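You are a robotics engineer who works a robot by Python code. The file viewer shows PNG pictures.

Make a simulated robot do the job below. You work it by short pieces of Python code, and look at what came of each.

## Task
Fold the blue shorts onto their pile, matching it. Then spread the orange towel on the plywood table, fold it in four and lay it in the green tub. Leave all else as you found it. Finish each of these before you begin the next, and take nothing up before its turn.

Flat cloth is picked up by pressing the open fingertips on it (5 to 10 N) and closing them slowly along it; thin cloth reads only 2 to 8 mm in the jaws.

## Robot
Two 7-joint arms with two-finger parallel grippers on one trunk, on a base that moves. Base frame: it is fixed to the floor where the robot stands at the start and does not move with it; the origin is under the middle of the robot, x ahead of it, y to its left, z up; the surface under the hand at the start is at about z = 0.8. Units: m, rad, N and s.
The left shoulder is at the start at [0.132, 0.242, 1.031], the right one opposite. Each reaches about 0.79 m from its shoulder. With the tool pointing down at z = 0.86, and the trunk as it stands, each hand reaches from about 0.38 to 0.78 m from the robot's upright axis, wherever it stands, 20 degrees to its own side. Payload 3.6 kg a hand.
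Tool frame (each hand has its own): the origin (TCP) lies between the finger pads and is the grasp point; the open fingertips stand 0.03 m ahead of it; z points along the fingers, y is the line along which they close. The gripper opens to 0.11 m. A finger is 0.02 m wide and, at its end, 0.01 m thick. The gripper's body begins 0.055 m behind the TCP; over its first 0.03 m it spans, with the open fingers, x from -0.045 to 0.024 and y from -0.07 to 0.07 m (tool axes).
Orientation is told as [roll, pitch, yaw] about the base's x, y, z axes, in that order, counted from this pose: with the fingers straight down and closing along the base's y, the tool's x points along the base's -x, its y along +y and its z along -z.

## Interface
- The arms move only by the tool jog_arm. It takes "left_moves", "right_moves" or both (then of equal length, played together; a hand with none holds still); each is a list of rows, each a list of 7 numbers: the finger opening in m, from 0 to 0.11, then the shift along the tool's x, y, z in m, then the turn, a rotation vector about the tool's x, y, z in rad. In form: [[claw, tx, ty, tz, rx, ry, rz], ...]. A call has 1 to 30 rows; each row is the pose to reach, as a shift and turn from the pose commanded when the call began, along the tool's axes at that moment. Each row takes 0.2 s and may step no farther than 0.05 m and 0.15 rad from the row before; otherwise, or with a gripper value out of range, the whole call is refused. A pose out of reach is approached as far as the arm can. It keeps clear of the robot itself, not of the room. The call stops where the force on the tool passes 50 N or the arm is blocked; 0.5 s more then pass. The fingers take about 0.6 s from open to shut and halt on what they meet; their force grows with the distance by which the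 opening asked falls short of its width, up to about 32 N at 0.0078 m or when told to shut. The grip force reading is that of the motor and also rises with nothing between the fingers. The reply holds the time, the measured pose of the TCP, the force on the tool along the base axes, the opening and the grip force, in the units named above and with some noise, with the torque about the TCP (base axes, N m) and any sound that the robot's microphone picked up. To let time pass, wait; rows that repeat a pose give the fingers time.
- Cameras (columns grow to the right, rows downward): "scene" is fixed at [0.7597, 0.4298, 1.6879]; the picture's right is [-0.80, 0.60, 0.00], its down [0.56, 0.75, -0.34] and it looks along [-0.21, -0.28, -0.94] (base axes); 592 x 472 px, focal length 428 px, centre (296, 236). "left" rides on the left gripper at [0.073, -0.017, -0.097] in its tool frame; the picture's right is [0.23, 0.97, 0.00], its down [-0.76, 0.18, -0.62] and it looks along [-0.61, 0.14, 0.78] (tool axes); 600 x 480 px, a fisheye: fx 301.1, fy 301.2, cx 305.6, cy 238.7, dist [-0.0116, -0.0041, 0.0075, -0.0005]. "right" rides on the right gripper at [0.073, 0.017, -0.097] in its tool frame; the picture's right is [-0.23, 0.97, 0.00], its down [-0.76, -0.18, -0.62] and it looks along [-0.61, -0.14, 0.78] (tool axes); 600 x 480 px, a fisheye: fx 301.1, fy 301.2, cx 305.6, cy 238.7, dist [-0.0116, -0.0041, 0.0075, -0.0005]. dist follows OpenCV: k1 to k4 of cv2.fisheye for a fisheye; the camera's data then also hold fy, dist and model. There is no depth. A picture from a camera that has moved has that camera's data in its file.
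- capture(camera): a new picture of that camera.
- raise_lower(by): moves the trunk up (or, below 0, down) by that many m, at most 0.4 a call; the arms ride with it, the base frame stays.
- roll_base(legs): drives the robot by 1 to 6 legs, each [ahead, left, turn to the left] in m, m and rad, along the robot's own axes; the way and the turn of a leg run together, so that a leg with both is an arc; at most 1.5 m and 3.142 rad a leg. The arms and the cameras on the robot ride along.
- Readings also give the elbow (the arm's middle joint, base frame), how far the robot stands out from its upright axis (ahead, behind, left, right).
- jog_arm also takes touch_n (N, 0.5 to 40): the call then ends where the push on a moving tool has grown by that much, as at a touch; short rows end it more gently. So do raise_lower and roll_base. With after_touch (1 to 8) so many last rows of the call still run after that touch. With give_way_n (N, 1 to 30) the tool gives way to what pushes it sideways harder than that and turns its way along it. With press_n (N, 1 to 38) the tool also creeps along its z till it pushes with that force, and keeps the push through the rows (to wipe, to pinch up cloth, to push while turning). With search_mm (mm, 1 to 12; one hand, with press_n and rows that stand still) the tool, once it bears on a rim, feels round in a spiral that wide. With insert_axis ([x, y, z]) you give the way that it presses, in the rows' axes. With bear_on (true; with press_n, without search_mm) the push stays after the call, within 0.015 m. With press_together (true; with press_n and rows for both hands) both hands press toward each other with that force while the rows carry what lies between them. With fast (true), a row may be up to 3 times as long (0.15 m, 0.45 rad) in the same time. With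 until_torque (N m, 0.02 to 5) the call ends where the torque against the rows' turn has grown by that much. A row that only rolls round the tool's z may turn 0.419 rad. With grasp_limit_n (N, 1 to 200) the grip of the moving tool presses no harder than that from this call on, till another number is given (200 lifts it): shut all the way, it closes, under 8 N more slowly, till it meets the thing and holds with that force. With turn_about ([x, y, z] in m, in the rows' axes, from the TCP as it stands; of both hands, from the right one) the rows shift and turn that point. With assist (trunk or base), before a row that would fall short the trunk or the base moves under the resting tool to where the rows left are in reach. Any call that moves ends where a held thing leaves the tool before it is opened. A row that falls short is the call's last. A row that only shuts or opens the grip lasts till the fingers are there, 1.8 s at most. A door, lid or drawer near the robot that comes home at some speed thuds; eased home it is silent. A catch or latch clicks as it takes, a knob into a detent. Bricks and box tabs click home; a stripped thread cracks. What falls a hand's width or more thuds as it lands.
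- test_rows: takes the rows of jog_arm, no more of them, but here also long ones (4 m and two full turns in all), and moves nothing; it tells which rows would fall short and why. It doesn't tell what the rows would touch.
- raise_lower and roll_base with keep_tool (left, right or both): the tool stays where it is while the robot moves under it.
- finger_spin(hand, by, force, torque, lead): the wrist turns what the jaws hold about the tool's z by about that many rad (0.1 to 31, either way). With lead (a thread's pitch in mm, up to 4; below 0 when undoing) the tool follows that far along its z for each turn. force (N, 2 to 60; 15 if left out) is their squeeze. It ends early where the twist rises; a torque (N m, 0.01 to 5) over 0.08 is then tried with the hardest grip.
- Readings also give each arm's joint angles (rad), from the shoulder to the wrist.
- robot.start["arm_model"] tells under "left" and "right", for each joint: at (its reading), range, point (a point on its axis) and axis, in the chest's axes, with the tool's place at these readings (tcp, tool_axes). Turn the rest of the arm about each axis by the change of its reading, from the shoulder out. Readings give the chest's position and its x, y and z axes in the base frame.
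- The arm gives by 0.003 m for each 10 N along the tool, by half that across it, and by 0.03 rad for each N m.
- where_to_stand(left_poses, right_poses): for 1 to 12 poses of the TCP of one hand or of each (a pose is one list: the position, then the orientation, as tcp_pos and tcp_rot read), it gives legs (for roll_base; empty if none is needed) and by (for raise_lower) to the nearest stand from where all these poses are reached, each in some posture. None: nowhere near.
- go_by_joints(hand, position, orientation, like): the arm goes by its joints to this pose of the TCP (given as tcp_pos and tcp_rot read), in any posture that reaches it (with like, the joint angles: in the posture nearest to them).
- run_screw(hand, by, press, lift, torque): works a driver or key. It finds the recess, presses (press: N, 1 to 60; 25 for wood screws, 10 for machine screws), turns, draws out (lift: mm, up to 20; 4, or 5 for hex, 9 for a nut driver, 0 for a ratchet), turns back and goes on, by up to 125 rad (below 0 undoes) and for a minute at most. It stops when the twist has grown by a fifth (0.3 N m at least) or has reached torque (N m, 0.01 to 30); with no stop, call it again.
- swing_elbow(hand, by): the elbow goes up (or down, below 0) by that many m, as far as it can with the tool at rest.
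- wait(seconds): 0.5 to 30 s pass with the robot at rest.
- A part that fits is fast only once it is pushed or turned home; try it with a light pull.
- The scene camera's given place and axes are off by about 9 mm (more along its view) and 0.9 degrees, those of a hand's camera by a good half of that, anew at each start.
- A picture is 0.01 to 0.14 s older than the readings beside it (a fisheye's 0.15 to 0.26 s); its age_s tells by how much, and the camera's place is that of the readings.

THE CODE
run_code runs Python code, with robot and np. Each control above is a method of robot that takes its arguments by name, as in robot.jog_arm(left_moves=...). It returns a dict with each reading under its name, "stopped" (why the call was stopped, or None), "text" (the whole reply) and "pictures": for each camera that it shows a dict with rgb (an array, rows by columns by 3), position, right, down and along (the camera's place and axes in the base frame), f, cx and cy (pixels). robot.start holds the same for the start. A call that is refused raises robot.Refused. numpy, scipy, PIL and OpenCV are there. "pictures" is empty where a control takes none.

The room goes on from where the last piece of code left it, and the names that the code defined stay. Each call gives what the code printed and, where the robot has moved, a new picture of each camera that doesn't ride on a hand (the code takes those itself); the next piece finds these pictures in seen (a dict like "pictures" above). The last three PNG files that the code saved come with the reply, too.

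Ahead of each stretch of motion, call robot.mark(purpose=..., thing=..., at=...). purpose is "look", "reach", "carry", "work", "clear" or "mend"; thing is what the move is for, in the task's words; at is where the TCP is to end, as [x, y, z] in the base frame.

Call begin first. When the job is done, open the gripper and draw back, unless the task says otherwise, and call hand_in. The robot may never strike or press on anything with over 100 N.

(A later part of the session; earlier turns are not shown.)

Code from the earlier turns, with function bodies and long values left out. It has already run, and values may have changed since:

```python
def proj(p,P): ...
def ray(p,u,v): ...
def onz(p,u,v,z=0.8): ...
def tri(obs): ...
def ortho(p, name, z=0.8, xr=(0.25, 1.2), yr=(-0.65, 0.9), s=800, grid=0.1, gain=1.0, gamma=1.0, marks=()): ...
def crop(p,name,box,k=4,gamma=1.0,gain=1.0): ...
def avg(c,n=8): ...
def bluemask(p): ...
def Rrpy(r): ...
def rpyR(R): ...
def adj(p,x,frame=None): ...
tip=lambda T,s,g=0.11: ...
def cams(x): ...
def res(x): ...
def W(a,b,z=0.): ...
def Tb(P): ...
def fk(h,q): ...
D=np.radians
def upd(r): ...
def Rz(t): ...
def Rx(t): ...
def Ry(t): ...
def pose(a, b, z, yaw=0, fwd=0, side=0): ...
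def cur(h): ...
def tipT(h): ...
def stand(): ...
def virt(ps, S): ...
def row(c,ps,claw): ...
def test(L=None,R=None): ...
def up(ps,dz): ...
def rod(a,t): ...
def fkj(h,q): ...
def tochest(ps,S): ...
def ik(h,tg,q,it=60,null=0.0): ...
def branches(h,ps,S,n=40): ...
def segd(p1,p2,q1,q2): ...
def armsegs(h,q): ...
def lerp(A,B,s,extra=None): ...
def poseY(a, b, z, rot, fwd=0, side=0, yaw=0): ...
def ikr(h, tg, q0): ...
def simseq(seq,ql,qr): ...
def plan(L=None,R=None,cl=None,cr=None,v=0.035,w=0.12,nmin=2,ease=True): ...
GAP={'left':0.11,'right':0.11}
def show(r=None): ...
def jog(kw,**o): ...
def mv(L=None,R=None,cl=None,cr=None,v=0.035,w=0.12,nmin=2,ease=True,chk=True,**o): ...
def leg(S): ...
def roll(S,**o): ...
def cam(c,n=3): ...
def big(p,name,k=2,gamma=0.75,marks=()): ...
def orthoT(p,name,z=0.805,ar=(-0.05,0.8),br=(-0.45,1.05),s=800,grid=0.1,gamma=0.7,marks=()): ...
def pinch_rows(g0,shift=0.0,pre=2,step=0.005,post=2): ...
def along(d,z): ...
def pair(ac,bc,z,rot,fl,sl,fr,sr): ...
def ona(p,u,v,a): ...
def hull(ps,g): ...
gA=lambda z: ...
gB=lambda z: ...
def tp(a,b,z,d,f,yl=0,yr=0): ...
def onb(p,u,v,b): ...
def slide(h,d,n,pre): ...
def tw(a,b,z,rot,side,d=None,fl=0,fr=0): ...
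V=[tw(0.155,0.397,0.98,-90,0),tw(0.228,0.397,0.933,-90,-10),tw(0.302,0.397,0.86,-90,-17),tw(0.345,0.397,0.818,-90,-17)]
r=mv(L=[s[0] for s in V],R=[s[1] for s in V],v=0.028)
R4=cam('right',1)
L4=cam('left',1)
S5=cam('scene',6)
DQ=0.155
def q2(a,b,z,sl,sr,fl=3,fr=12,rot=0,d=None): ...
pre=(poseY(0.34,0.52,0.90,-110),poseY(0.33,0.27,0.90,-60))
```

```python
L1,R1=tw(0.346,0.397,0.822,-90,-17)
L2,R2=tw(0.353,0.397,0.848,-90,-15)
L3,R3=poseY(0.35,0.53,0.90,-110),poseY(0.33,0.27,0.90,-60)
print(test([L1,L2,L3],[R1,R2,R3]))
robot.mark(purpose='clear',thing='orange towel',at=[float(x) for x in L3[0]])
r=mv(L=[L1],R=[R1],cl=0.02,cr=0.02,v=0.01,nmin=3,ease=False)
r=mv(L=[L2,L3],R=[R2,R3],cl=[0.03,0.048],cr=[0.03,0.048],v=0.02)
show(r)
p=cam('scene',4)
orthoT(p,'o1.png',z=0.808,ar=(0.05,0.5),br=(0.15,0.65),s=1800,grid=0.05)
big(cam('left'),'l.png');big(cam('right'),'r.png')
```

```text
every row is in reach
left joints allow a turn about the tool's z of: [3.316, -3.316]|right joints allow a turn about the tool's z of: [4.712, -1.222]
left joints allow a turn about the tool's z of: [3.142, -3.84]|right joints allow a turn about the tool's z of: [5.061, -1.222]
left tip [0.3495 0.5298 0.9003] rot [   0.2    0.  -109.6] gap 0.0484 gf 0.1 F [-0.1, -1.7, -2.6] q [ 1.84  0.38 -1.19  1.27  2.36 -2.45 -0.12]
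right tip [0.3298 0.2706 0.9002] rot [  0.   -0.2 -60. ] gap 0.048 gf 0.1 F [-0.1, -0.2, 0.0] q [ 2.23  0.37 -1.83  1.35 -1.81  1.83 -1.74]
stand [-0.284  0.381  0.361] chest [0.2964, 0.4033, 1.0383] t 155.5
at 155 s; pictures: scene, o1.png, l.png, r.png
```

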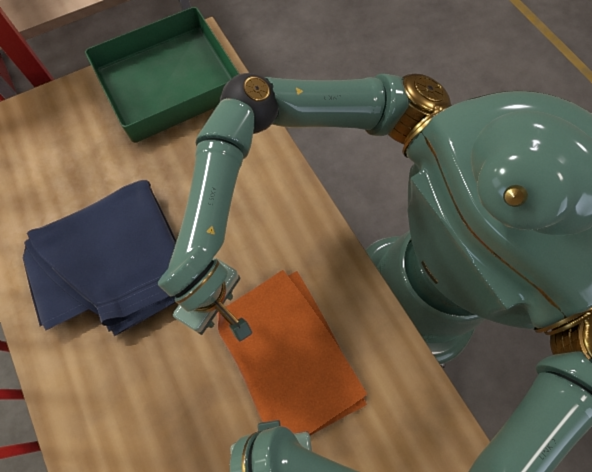

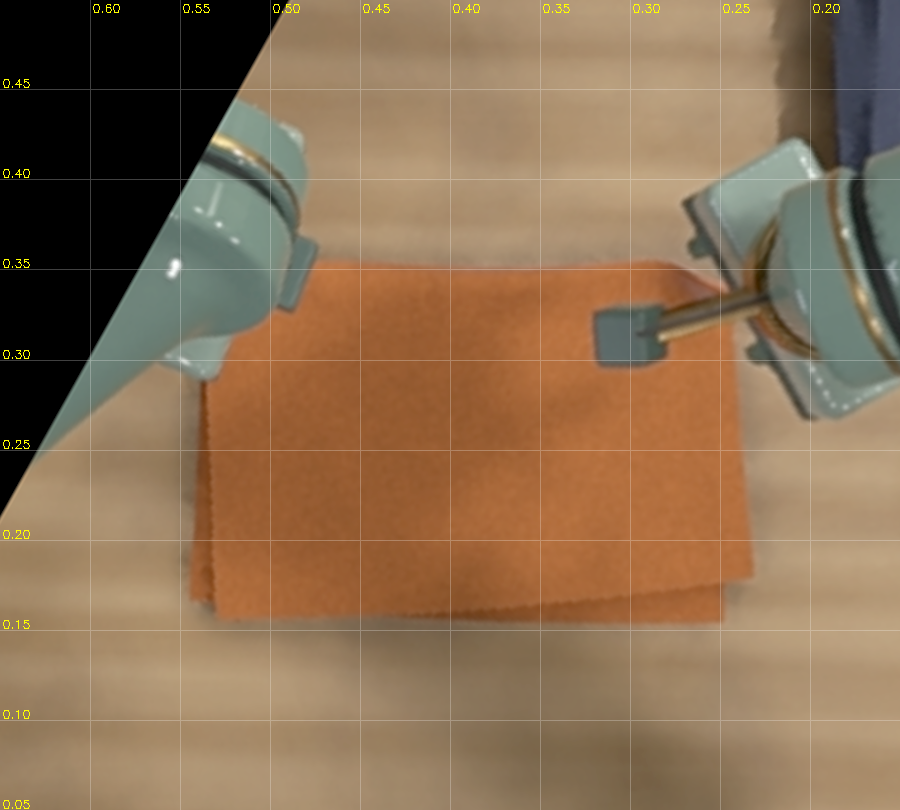

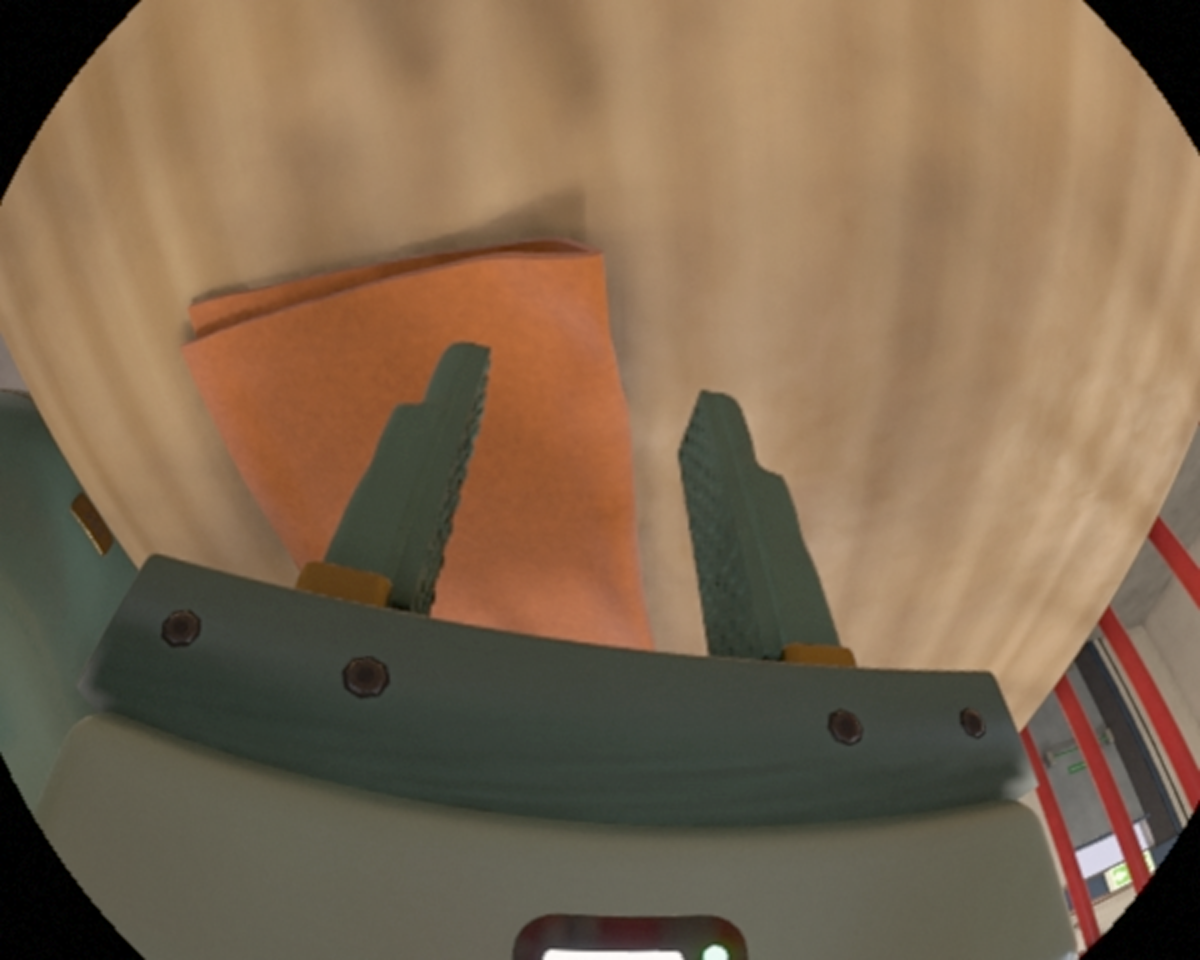

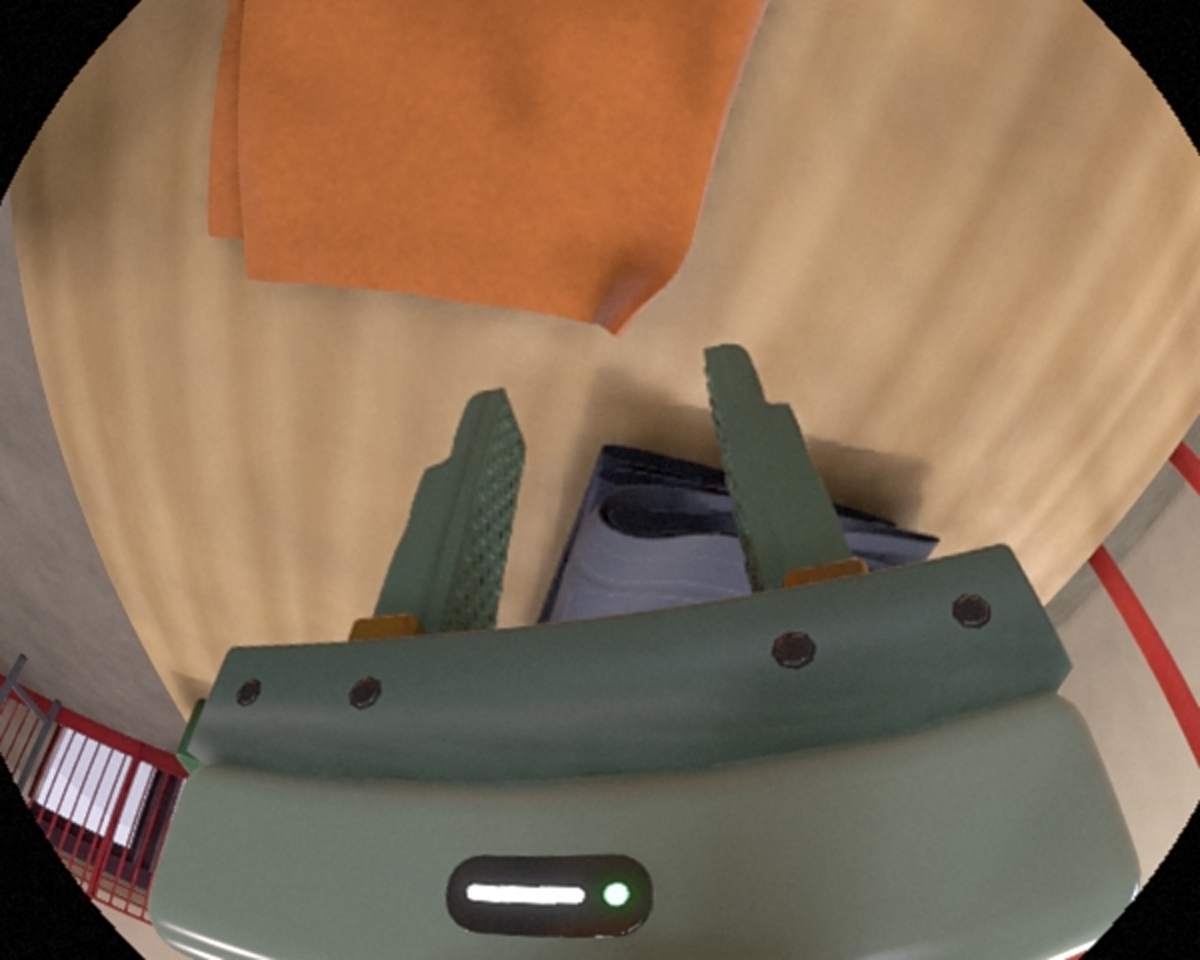

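```python
pl=cam('left');orthoT(pl,'o2.png',z=0.81,ar=(0.1,0.42),br=(0.3,0.62),s=2000,grid=0.05)
HL,HR=q2(0.258,0.386,0.86,0,0,d=0.153)
robot.mark(purpose='reach',thing='orange towel',at=[float(x) for x in HL[0]])
r=roll((-0.28,0.66,-28));show(r)
ML,MR=lerp(cur('left'),HL,0.6),lerp(cur('right'),HR,0.6)
GL,GR=q2(0.258,0.386,0.82,0,0,d=0.153)
print(test([ML,HL,GL],[MR,HR,GR]))
```

```text
left tip [0.3464 0.4896 0.9002] rot [   0.1    0.  -138. ] gap 0.0484 gf 0.0 F [-0.8, -1.5, -2.3] q [ 1.85  0.37 -1.19  1.26  2.36 -2.45 -0.12]
right tip [0.2057 0.2717 0.8995] rot [ -0.1  -0.1 -88.7] gap 0.048 gf 0.0 F [-0.4, -0.3, 0.0] q [ 2.23  0.37 -1.84  1.35 -1.81  1.84 -1.74]
stand [ -0.283   0.665 -28.115] chest [0.316, 0.6279, 1.0382] t 157.6
every row is in reach
at 158 s; pictures: scene, o2.png
```

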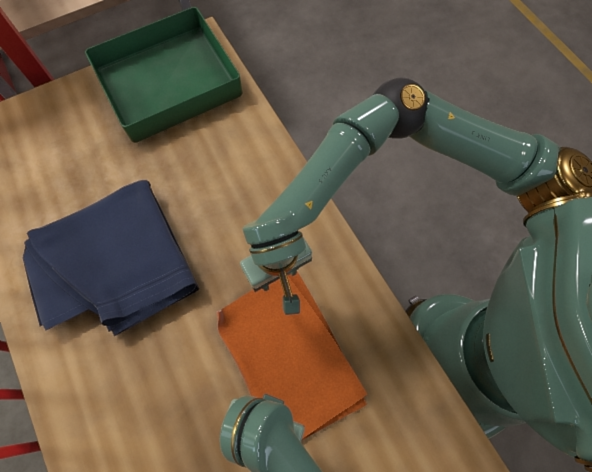

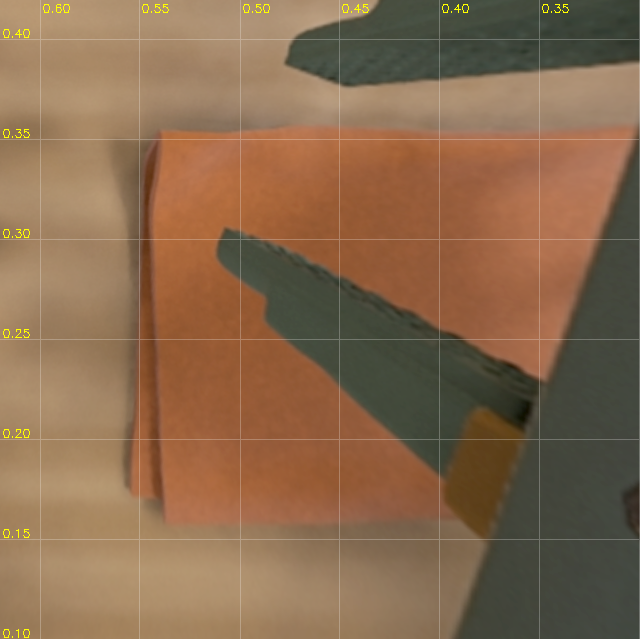

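```python
p=cam('scene',4)
orthoT(p,'o1.png',z=0.806,ar=(0.1,0.42),br=(0.18,0.6),s=2000,grid=0.05)
orthoT(cam('left'),'o2.png',z=0.806,ar=(0.1,0.42),br=(0.18,0.6),s=2000,grid=0.05)
orthoT(cam('right'),'o3.png',z=0.806,ar=(0.1,0.42),br=(0.18,0.6),s=2000,grid=0.05)
```

```text
at 158 s; pictures: o1.png, o2.png, o3.png
```

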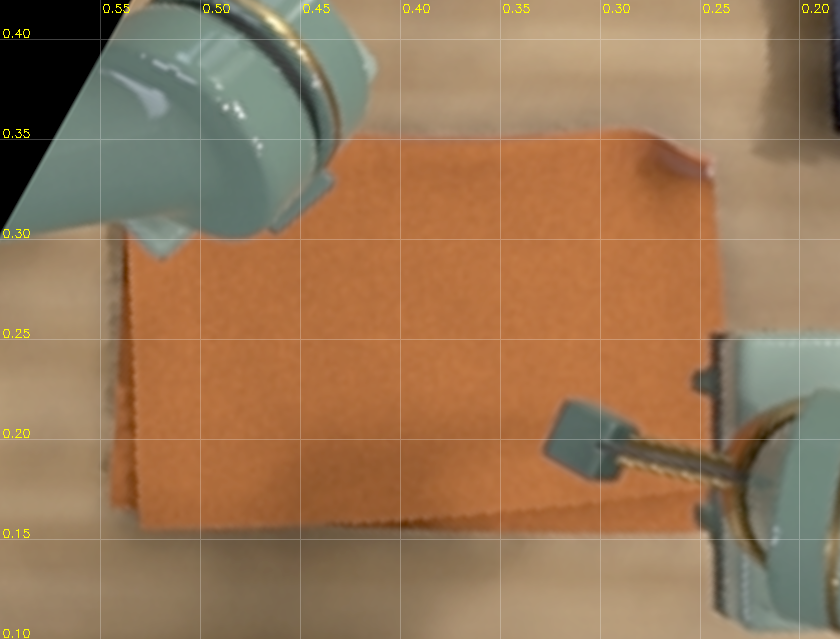

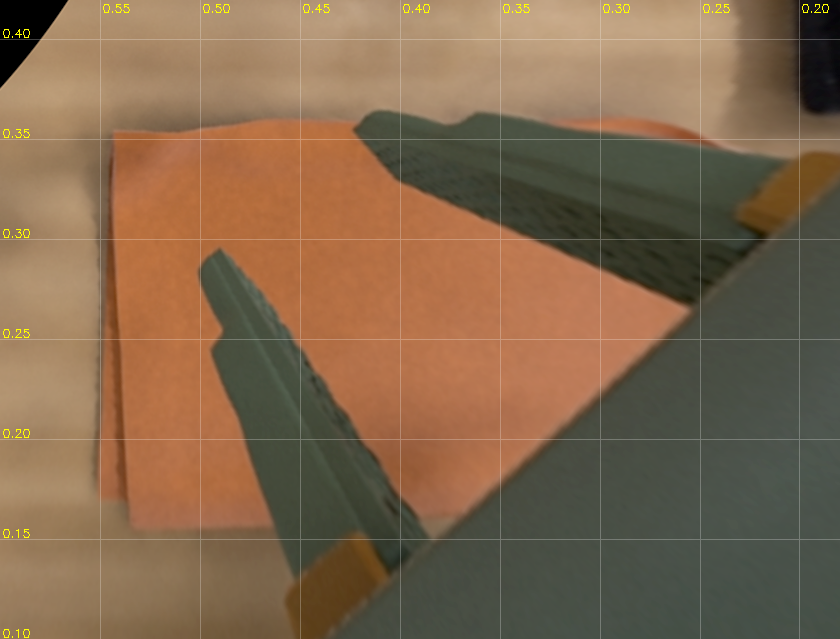

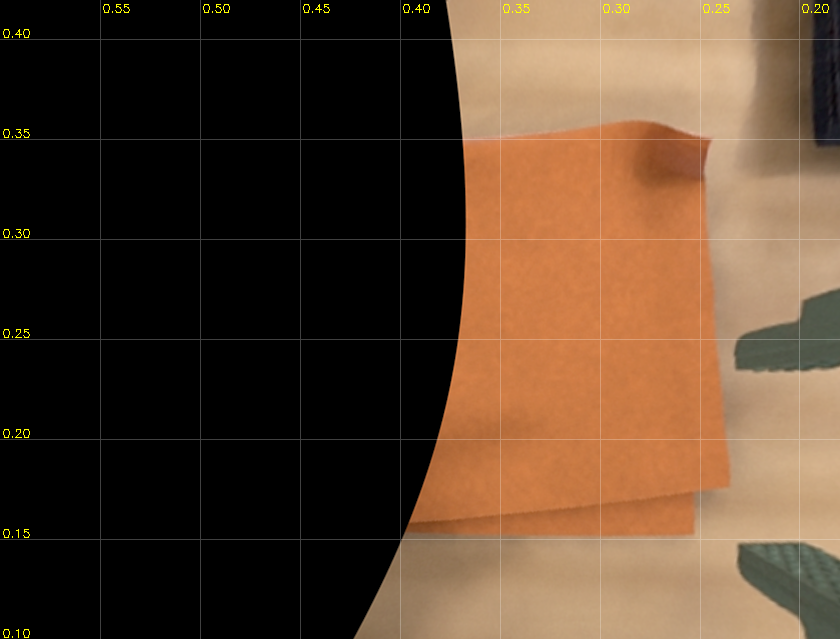

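```python
DQ=0.153
HL,HR=q2(0.258,0.391,0.855,0,0)
GL,GR=q2(0.258,0.391,0.816,0,0)
ML,MR=lerp(cur('left'),HL,0.6),lerp(cur('right'),HR,0.6)
ML=(ML[0]+np.array([0,0,0.012]),ML[1]);MR=(MR[0]+np.array([0,0,0.012]),MR[1])
robot.mark(purpose='reach',thing='orange towel',at=[float(x) for x in GL[0]])
r=mv(L=[ML,HL,GL],R=[MR,HR,GR],v=0.028,w=0.14);show(r)
big(cam('left'),'l.png');big(cam('right'),'r.png')
```

```text
left joints allow a turn about the tool's z of: [1.92, -4.189]|right joints allow a turn about the tool's z of: [6.109, -0.524]
left tip [0.3346 0.3914 0.8157] rot [   0.     2.9 -179.7] gap 0.0484 gf 0.0 F [-0.9, -1.8, -2.7] q [ 1.66  0.02 -1.02  0.92  1.83 -2.29 -1.06]
right tip [0.1815 0.3911 0.8164] rot [ -0.2 -12.1  -0.1] gap 0.048 gf 0.0 F [-1.1, -1.7, 0.4] q [ 2.14  0.33 -1.87  1.83 -1.97  1.41 -2.54]
stand [ -0.283   0.664 -28.   ] chest [0.3161, 0.6279, 1.038] t 161.6
at 162 s; pictures: scene, l.png, r.png
```

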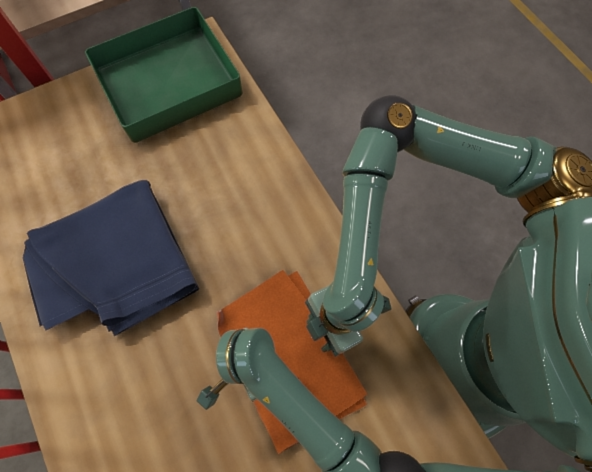

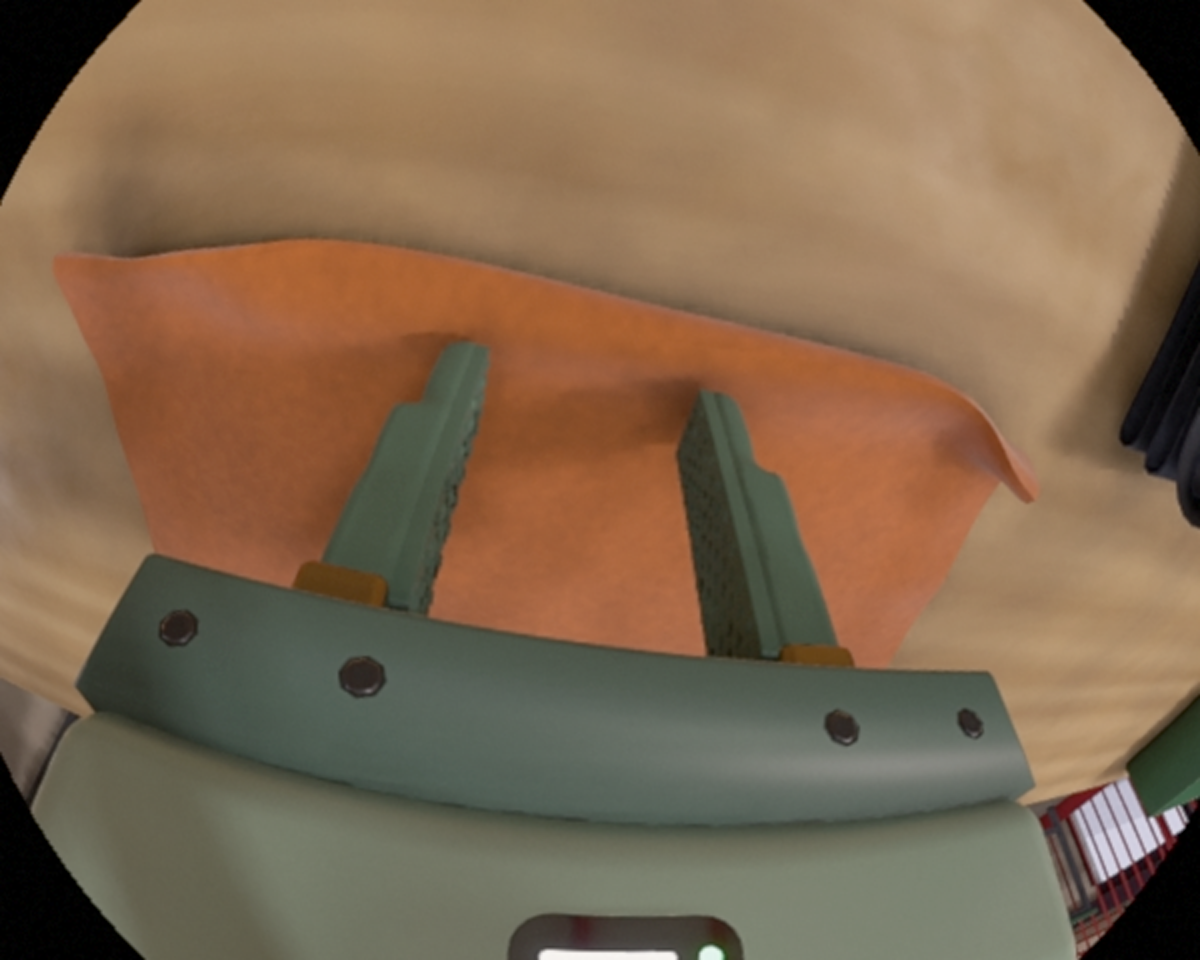

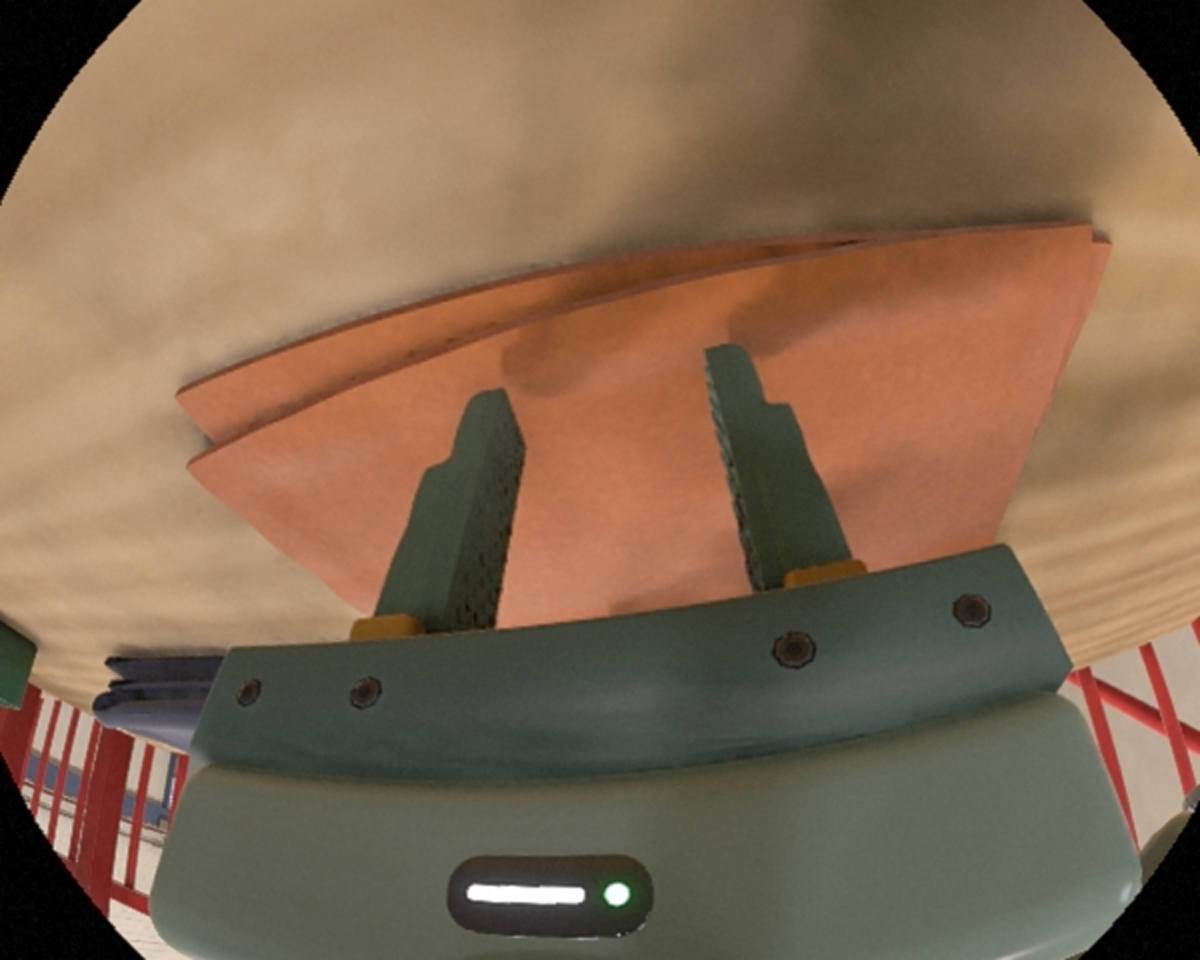

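```python
robot.mark(purpose='work',thing='orange towel',at=[float(x) for x in q2(0.258,0.391,0.806,0,0)[0][0]])
st=[[0.048,0,0,0,0,0,0]]*7
r=jog(dict(left_moves=st,right_moves=st),press_n=8,bear_on=True);show(r)
cl=[[g,0,0,0,0,0,0] for g in (0.042,0.036,0.030,0.024,0.018,0.012,0.006,0.0)]
r=jog(dict(left_moves=cl,right_moves=cl),press_n=8);show(r)
big(cam('left'),'l.png');big(cam('right'),'r.png')
```

```text
left joints allow a turn about the tool's z of: [1.92, -4.189]|right joints allow a turn about the tool's z of: [6.109, -0.524]
left tip [0.3348 0.3908 0.8063] rot [   0.4    3.1 -179.8] gap 0.0484 gf 0.0 F [-2.2, -0.9, 7.8] q [ 1.64  0.02 -1.02  0.91  1.79 -2.25 -1.09]
right tip [0.1826 0.3917 0.8055] rot [ -0.2 -12.2  -0.1] gap 0.048 gf 0.0 F [-1.1, -2.7, 6.5] q [ 2.12  0.32 -1.88  1.82 -1.99  1.4  -2.53]
stand [ -0.283   0.664 -28.   ] chest [0.3146, 0.6286, 1.0383] t 163.2
left joints allow a turn about the tool's z of: [1.92, -4.189]|right joints allow a turn about the tool's z of: [6.109, -0.524]
left tip [0.3349 0.3904 0.8058] rot [  0.3   3.3 179.8] gap 0.0084 gf 25.1 F [-2.1, -2.3, 8.5] q [ 1.64  0.01 -1.02  0.91  1.78 -2.25 -1.1 ]
right tip [0.1836 0.3914 0.8055] rot [  0.1 -12.2   0. ] gap 0.0084 gf 29.0 F [-1.2, -2.0, 7.6] q [ 2.12  0.32 -1.88  1.81 -1.98  1.39 -2.54]
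stand [ -0.283   0.664 -28.   ] chest [0.3147, 0.6286, 1.0383] t 166.6
at 167 s; pictures: scene, l.png, r.png
```

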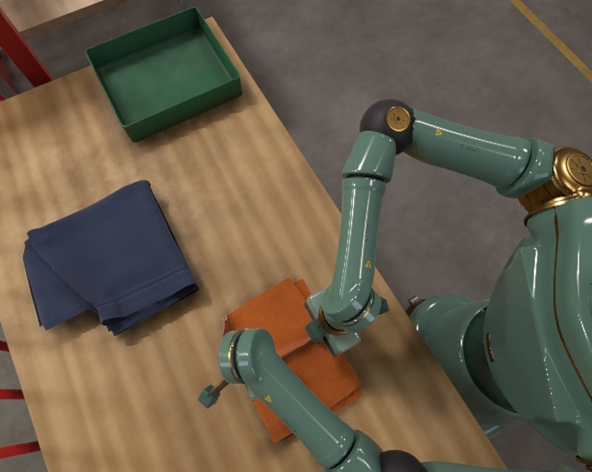

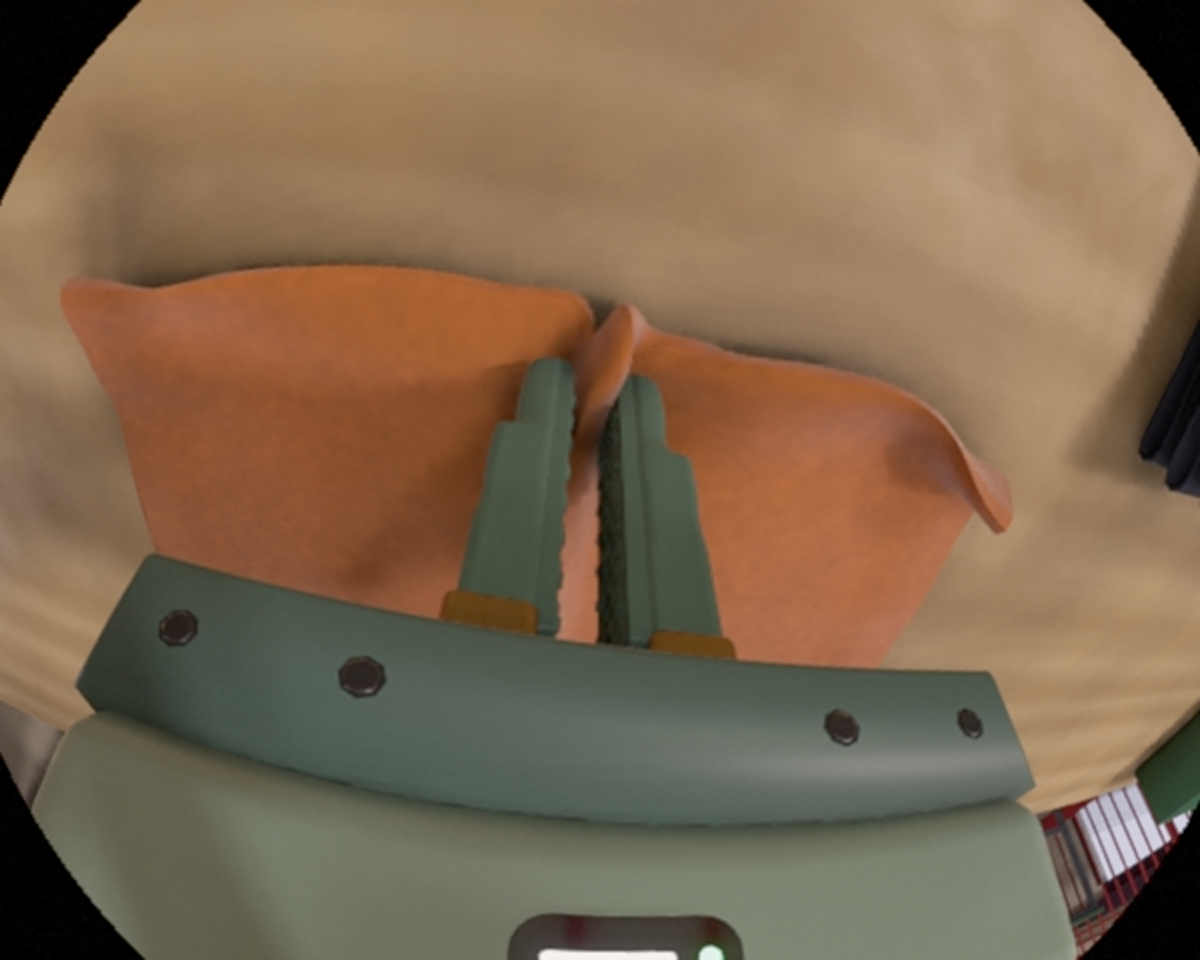

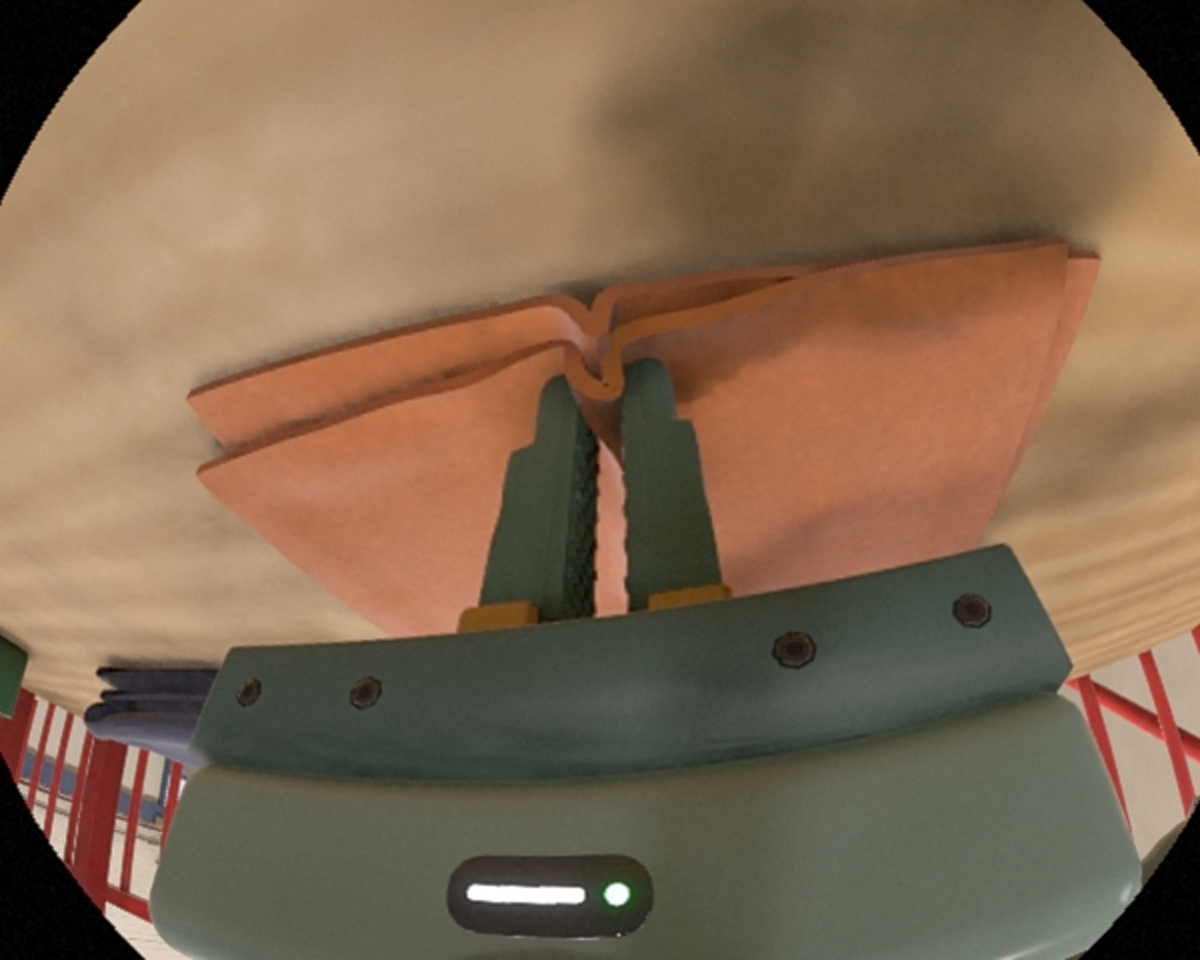

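```python
DQ=0.147
P=[q2(0.259,0.389,0.835,-3,-3),q2(0.259,0.372,0.90,-17,-17),q2(0.259,0.335,0.968,-36,-34)]
robot.mark(purpose='work',thing='orange towel',at=[float(x) for x in P[-1][0][0]])
r=mv(L=[p[0] for p in P],R=[p[1] for p in P],v=0.018,w=0.08);show(r)
big(cam('left'),'l.png');big(cam('right'),'r.png')
p=cam('scene',4);orthoT(p,'o1.png',z=0.806,ar=(0.05,0.45),br=(0.15,0.6),s=1800,grid=0.05)
```

```text
left joints allow a turn about the tool's z of: [1.745, -4.189]|right joints allow a turn about the tool's z of: [6.283, -0.175]
left tip [0.3339 0.3353 0.9621] rot [  35.4    2.2 -178. ] gap 0.0077 gf 24.0 F [-1.0, -1.4, -2.7] q [ 1.66  0.13 -0.72  1.23  1.73 -1.95 -1.16]
right tip [0.1866 0.335  0.9647] rot [-34.7  -9.8   6.7] gap 0.0081 gf 27.3 F [-0.8, -2.6, 0.3] q [ 2.63  0.08 -2.04  1.71 -1.96  1.81 -2.84]
stand [ -0.283   0.664 -28.   ] chest [0.316, 0.6278, 1.0378] t 169.2
at 172 s; pictures: scene, l.png, r.png, o1.png
```

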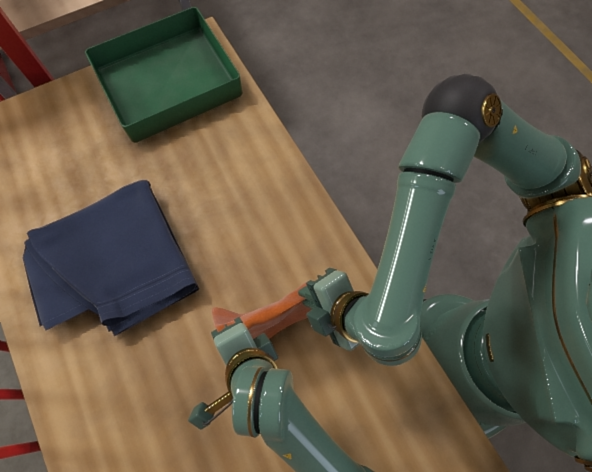

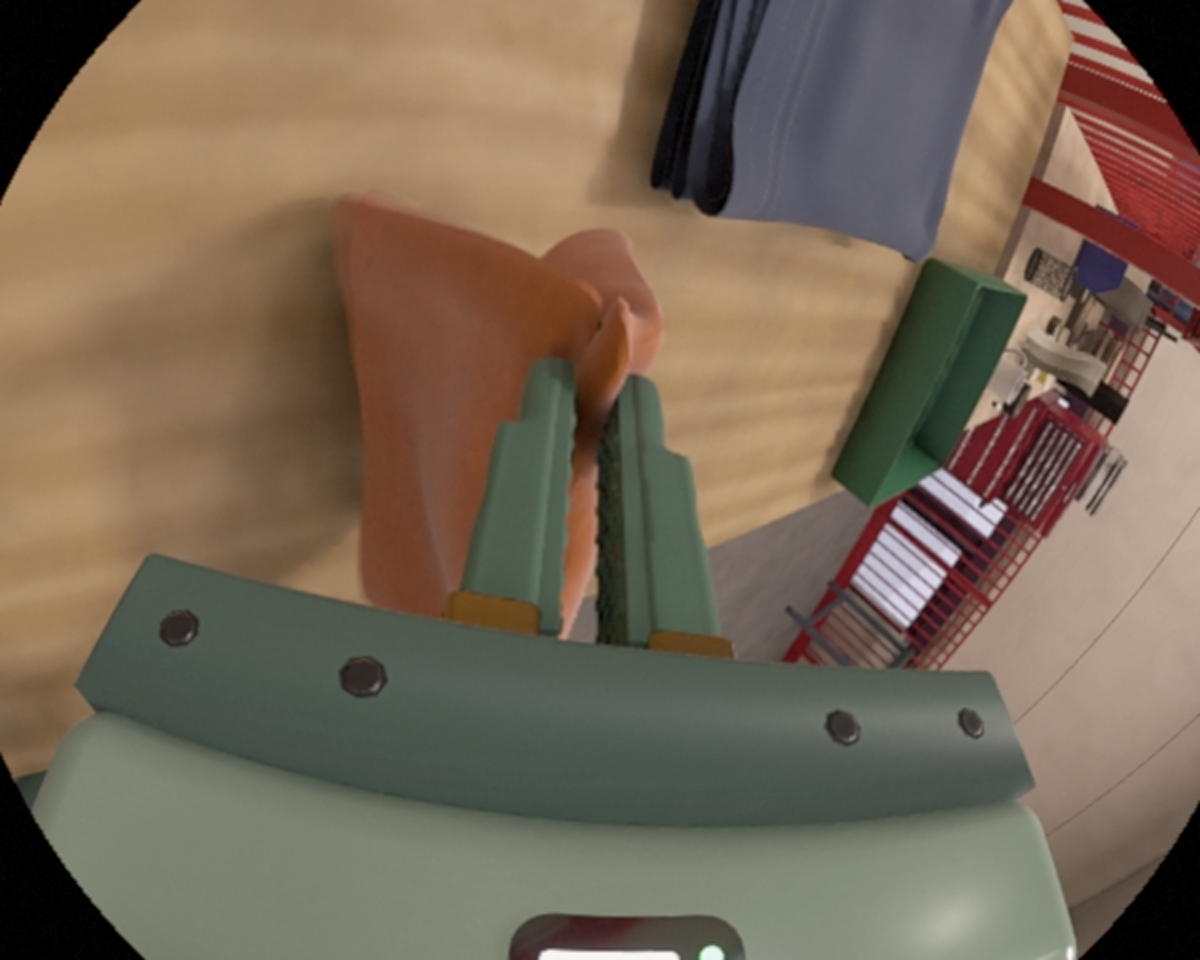

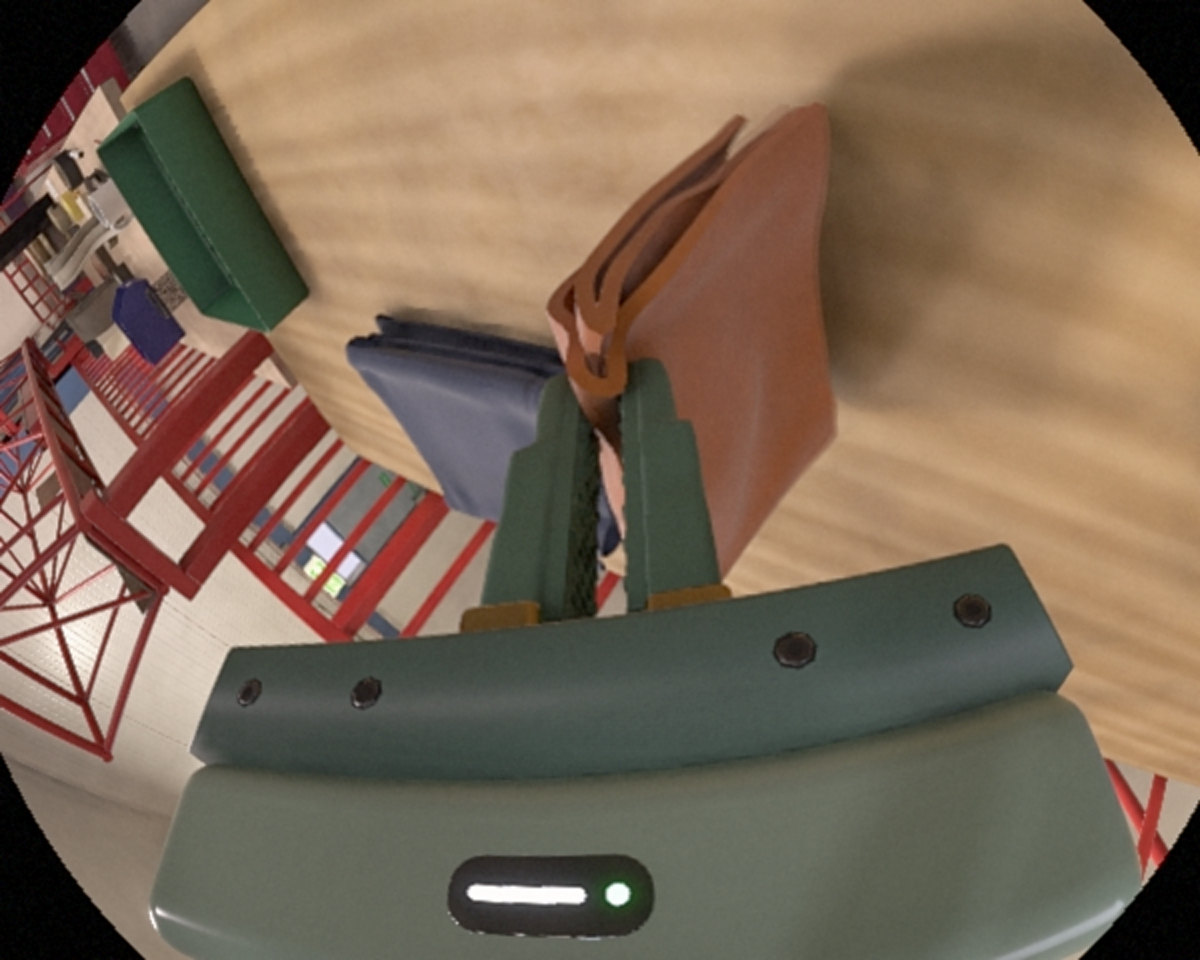

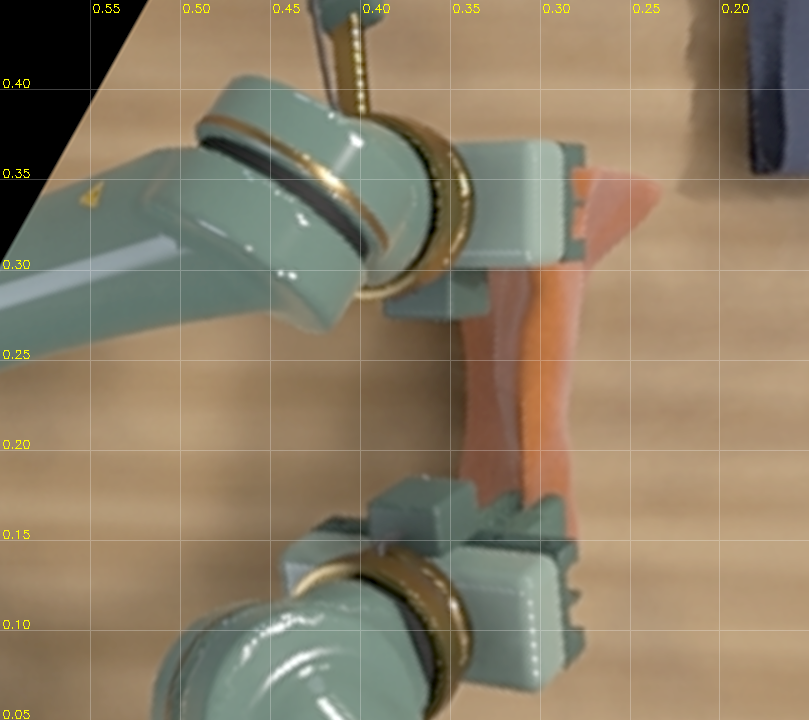

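```python
P=[q2(0.26,0.375,0.942,-36,-34),q2(0.26,0.425,0.895,-35,-31),q2(0.26,0.475,0.848,-33,-28),q2(0.26,0.50,0.822,-32,-26)]
robot.mark(purpose='work',thing='orange towel',at=[float(x) for x in P[-1][0][0]])
r=mv(L=[p[0] for p in P],R=[p[1] for p in P],v=0.018,w=0.08);show(r)
big(cam('left'),'l.png');big(cam('right'),'r.png')
p=cam('scene',4);orthoT(p,'o1.png',z=0.81,ar=(0.05,0.45),br=(0.2,0.65),s=1800,grid=0.05)
```

```text
left joints allow a turn about the tool's z of: [1.745, -4.363]|right joints allow a turn about the tool's z of: [5.76, -0.524]
left tip [0.3337 0.4997 0.8226] rot [  32.5    2.5 -178.5] gap 0.0077 gf 23.5 F [-0.8, -1.1, -0.8] q [ 1.17  0.59 -0.62  1.78  1.75 -1.88 -1.25]
right tip [0.1861 0.5006 0.822 ] rot [-26.9 -10.8   5.5] gap 0.0077 gf 27.5 F [-1.1, -2.8, 1.0] q [ 2.3  -0.3  -1.98  1.56 -2.02  1.74 -2.43]
stand [ -0.283   0.664 -28.   ] chest [0.3158, 0.6288, 1.0384] t 175.0
at 175 s; pictures: scene, l.png, r.png, o1.png
```

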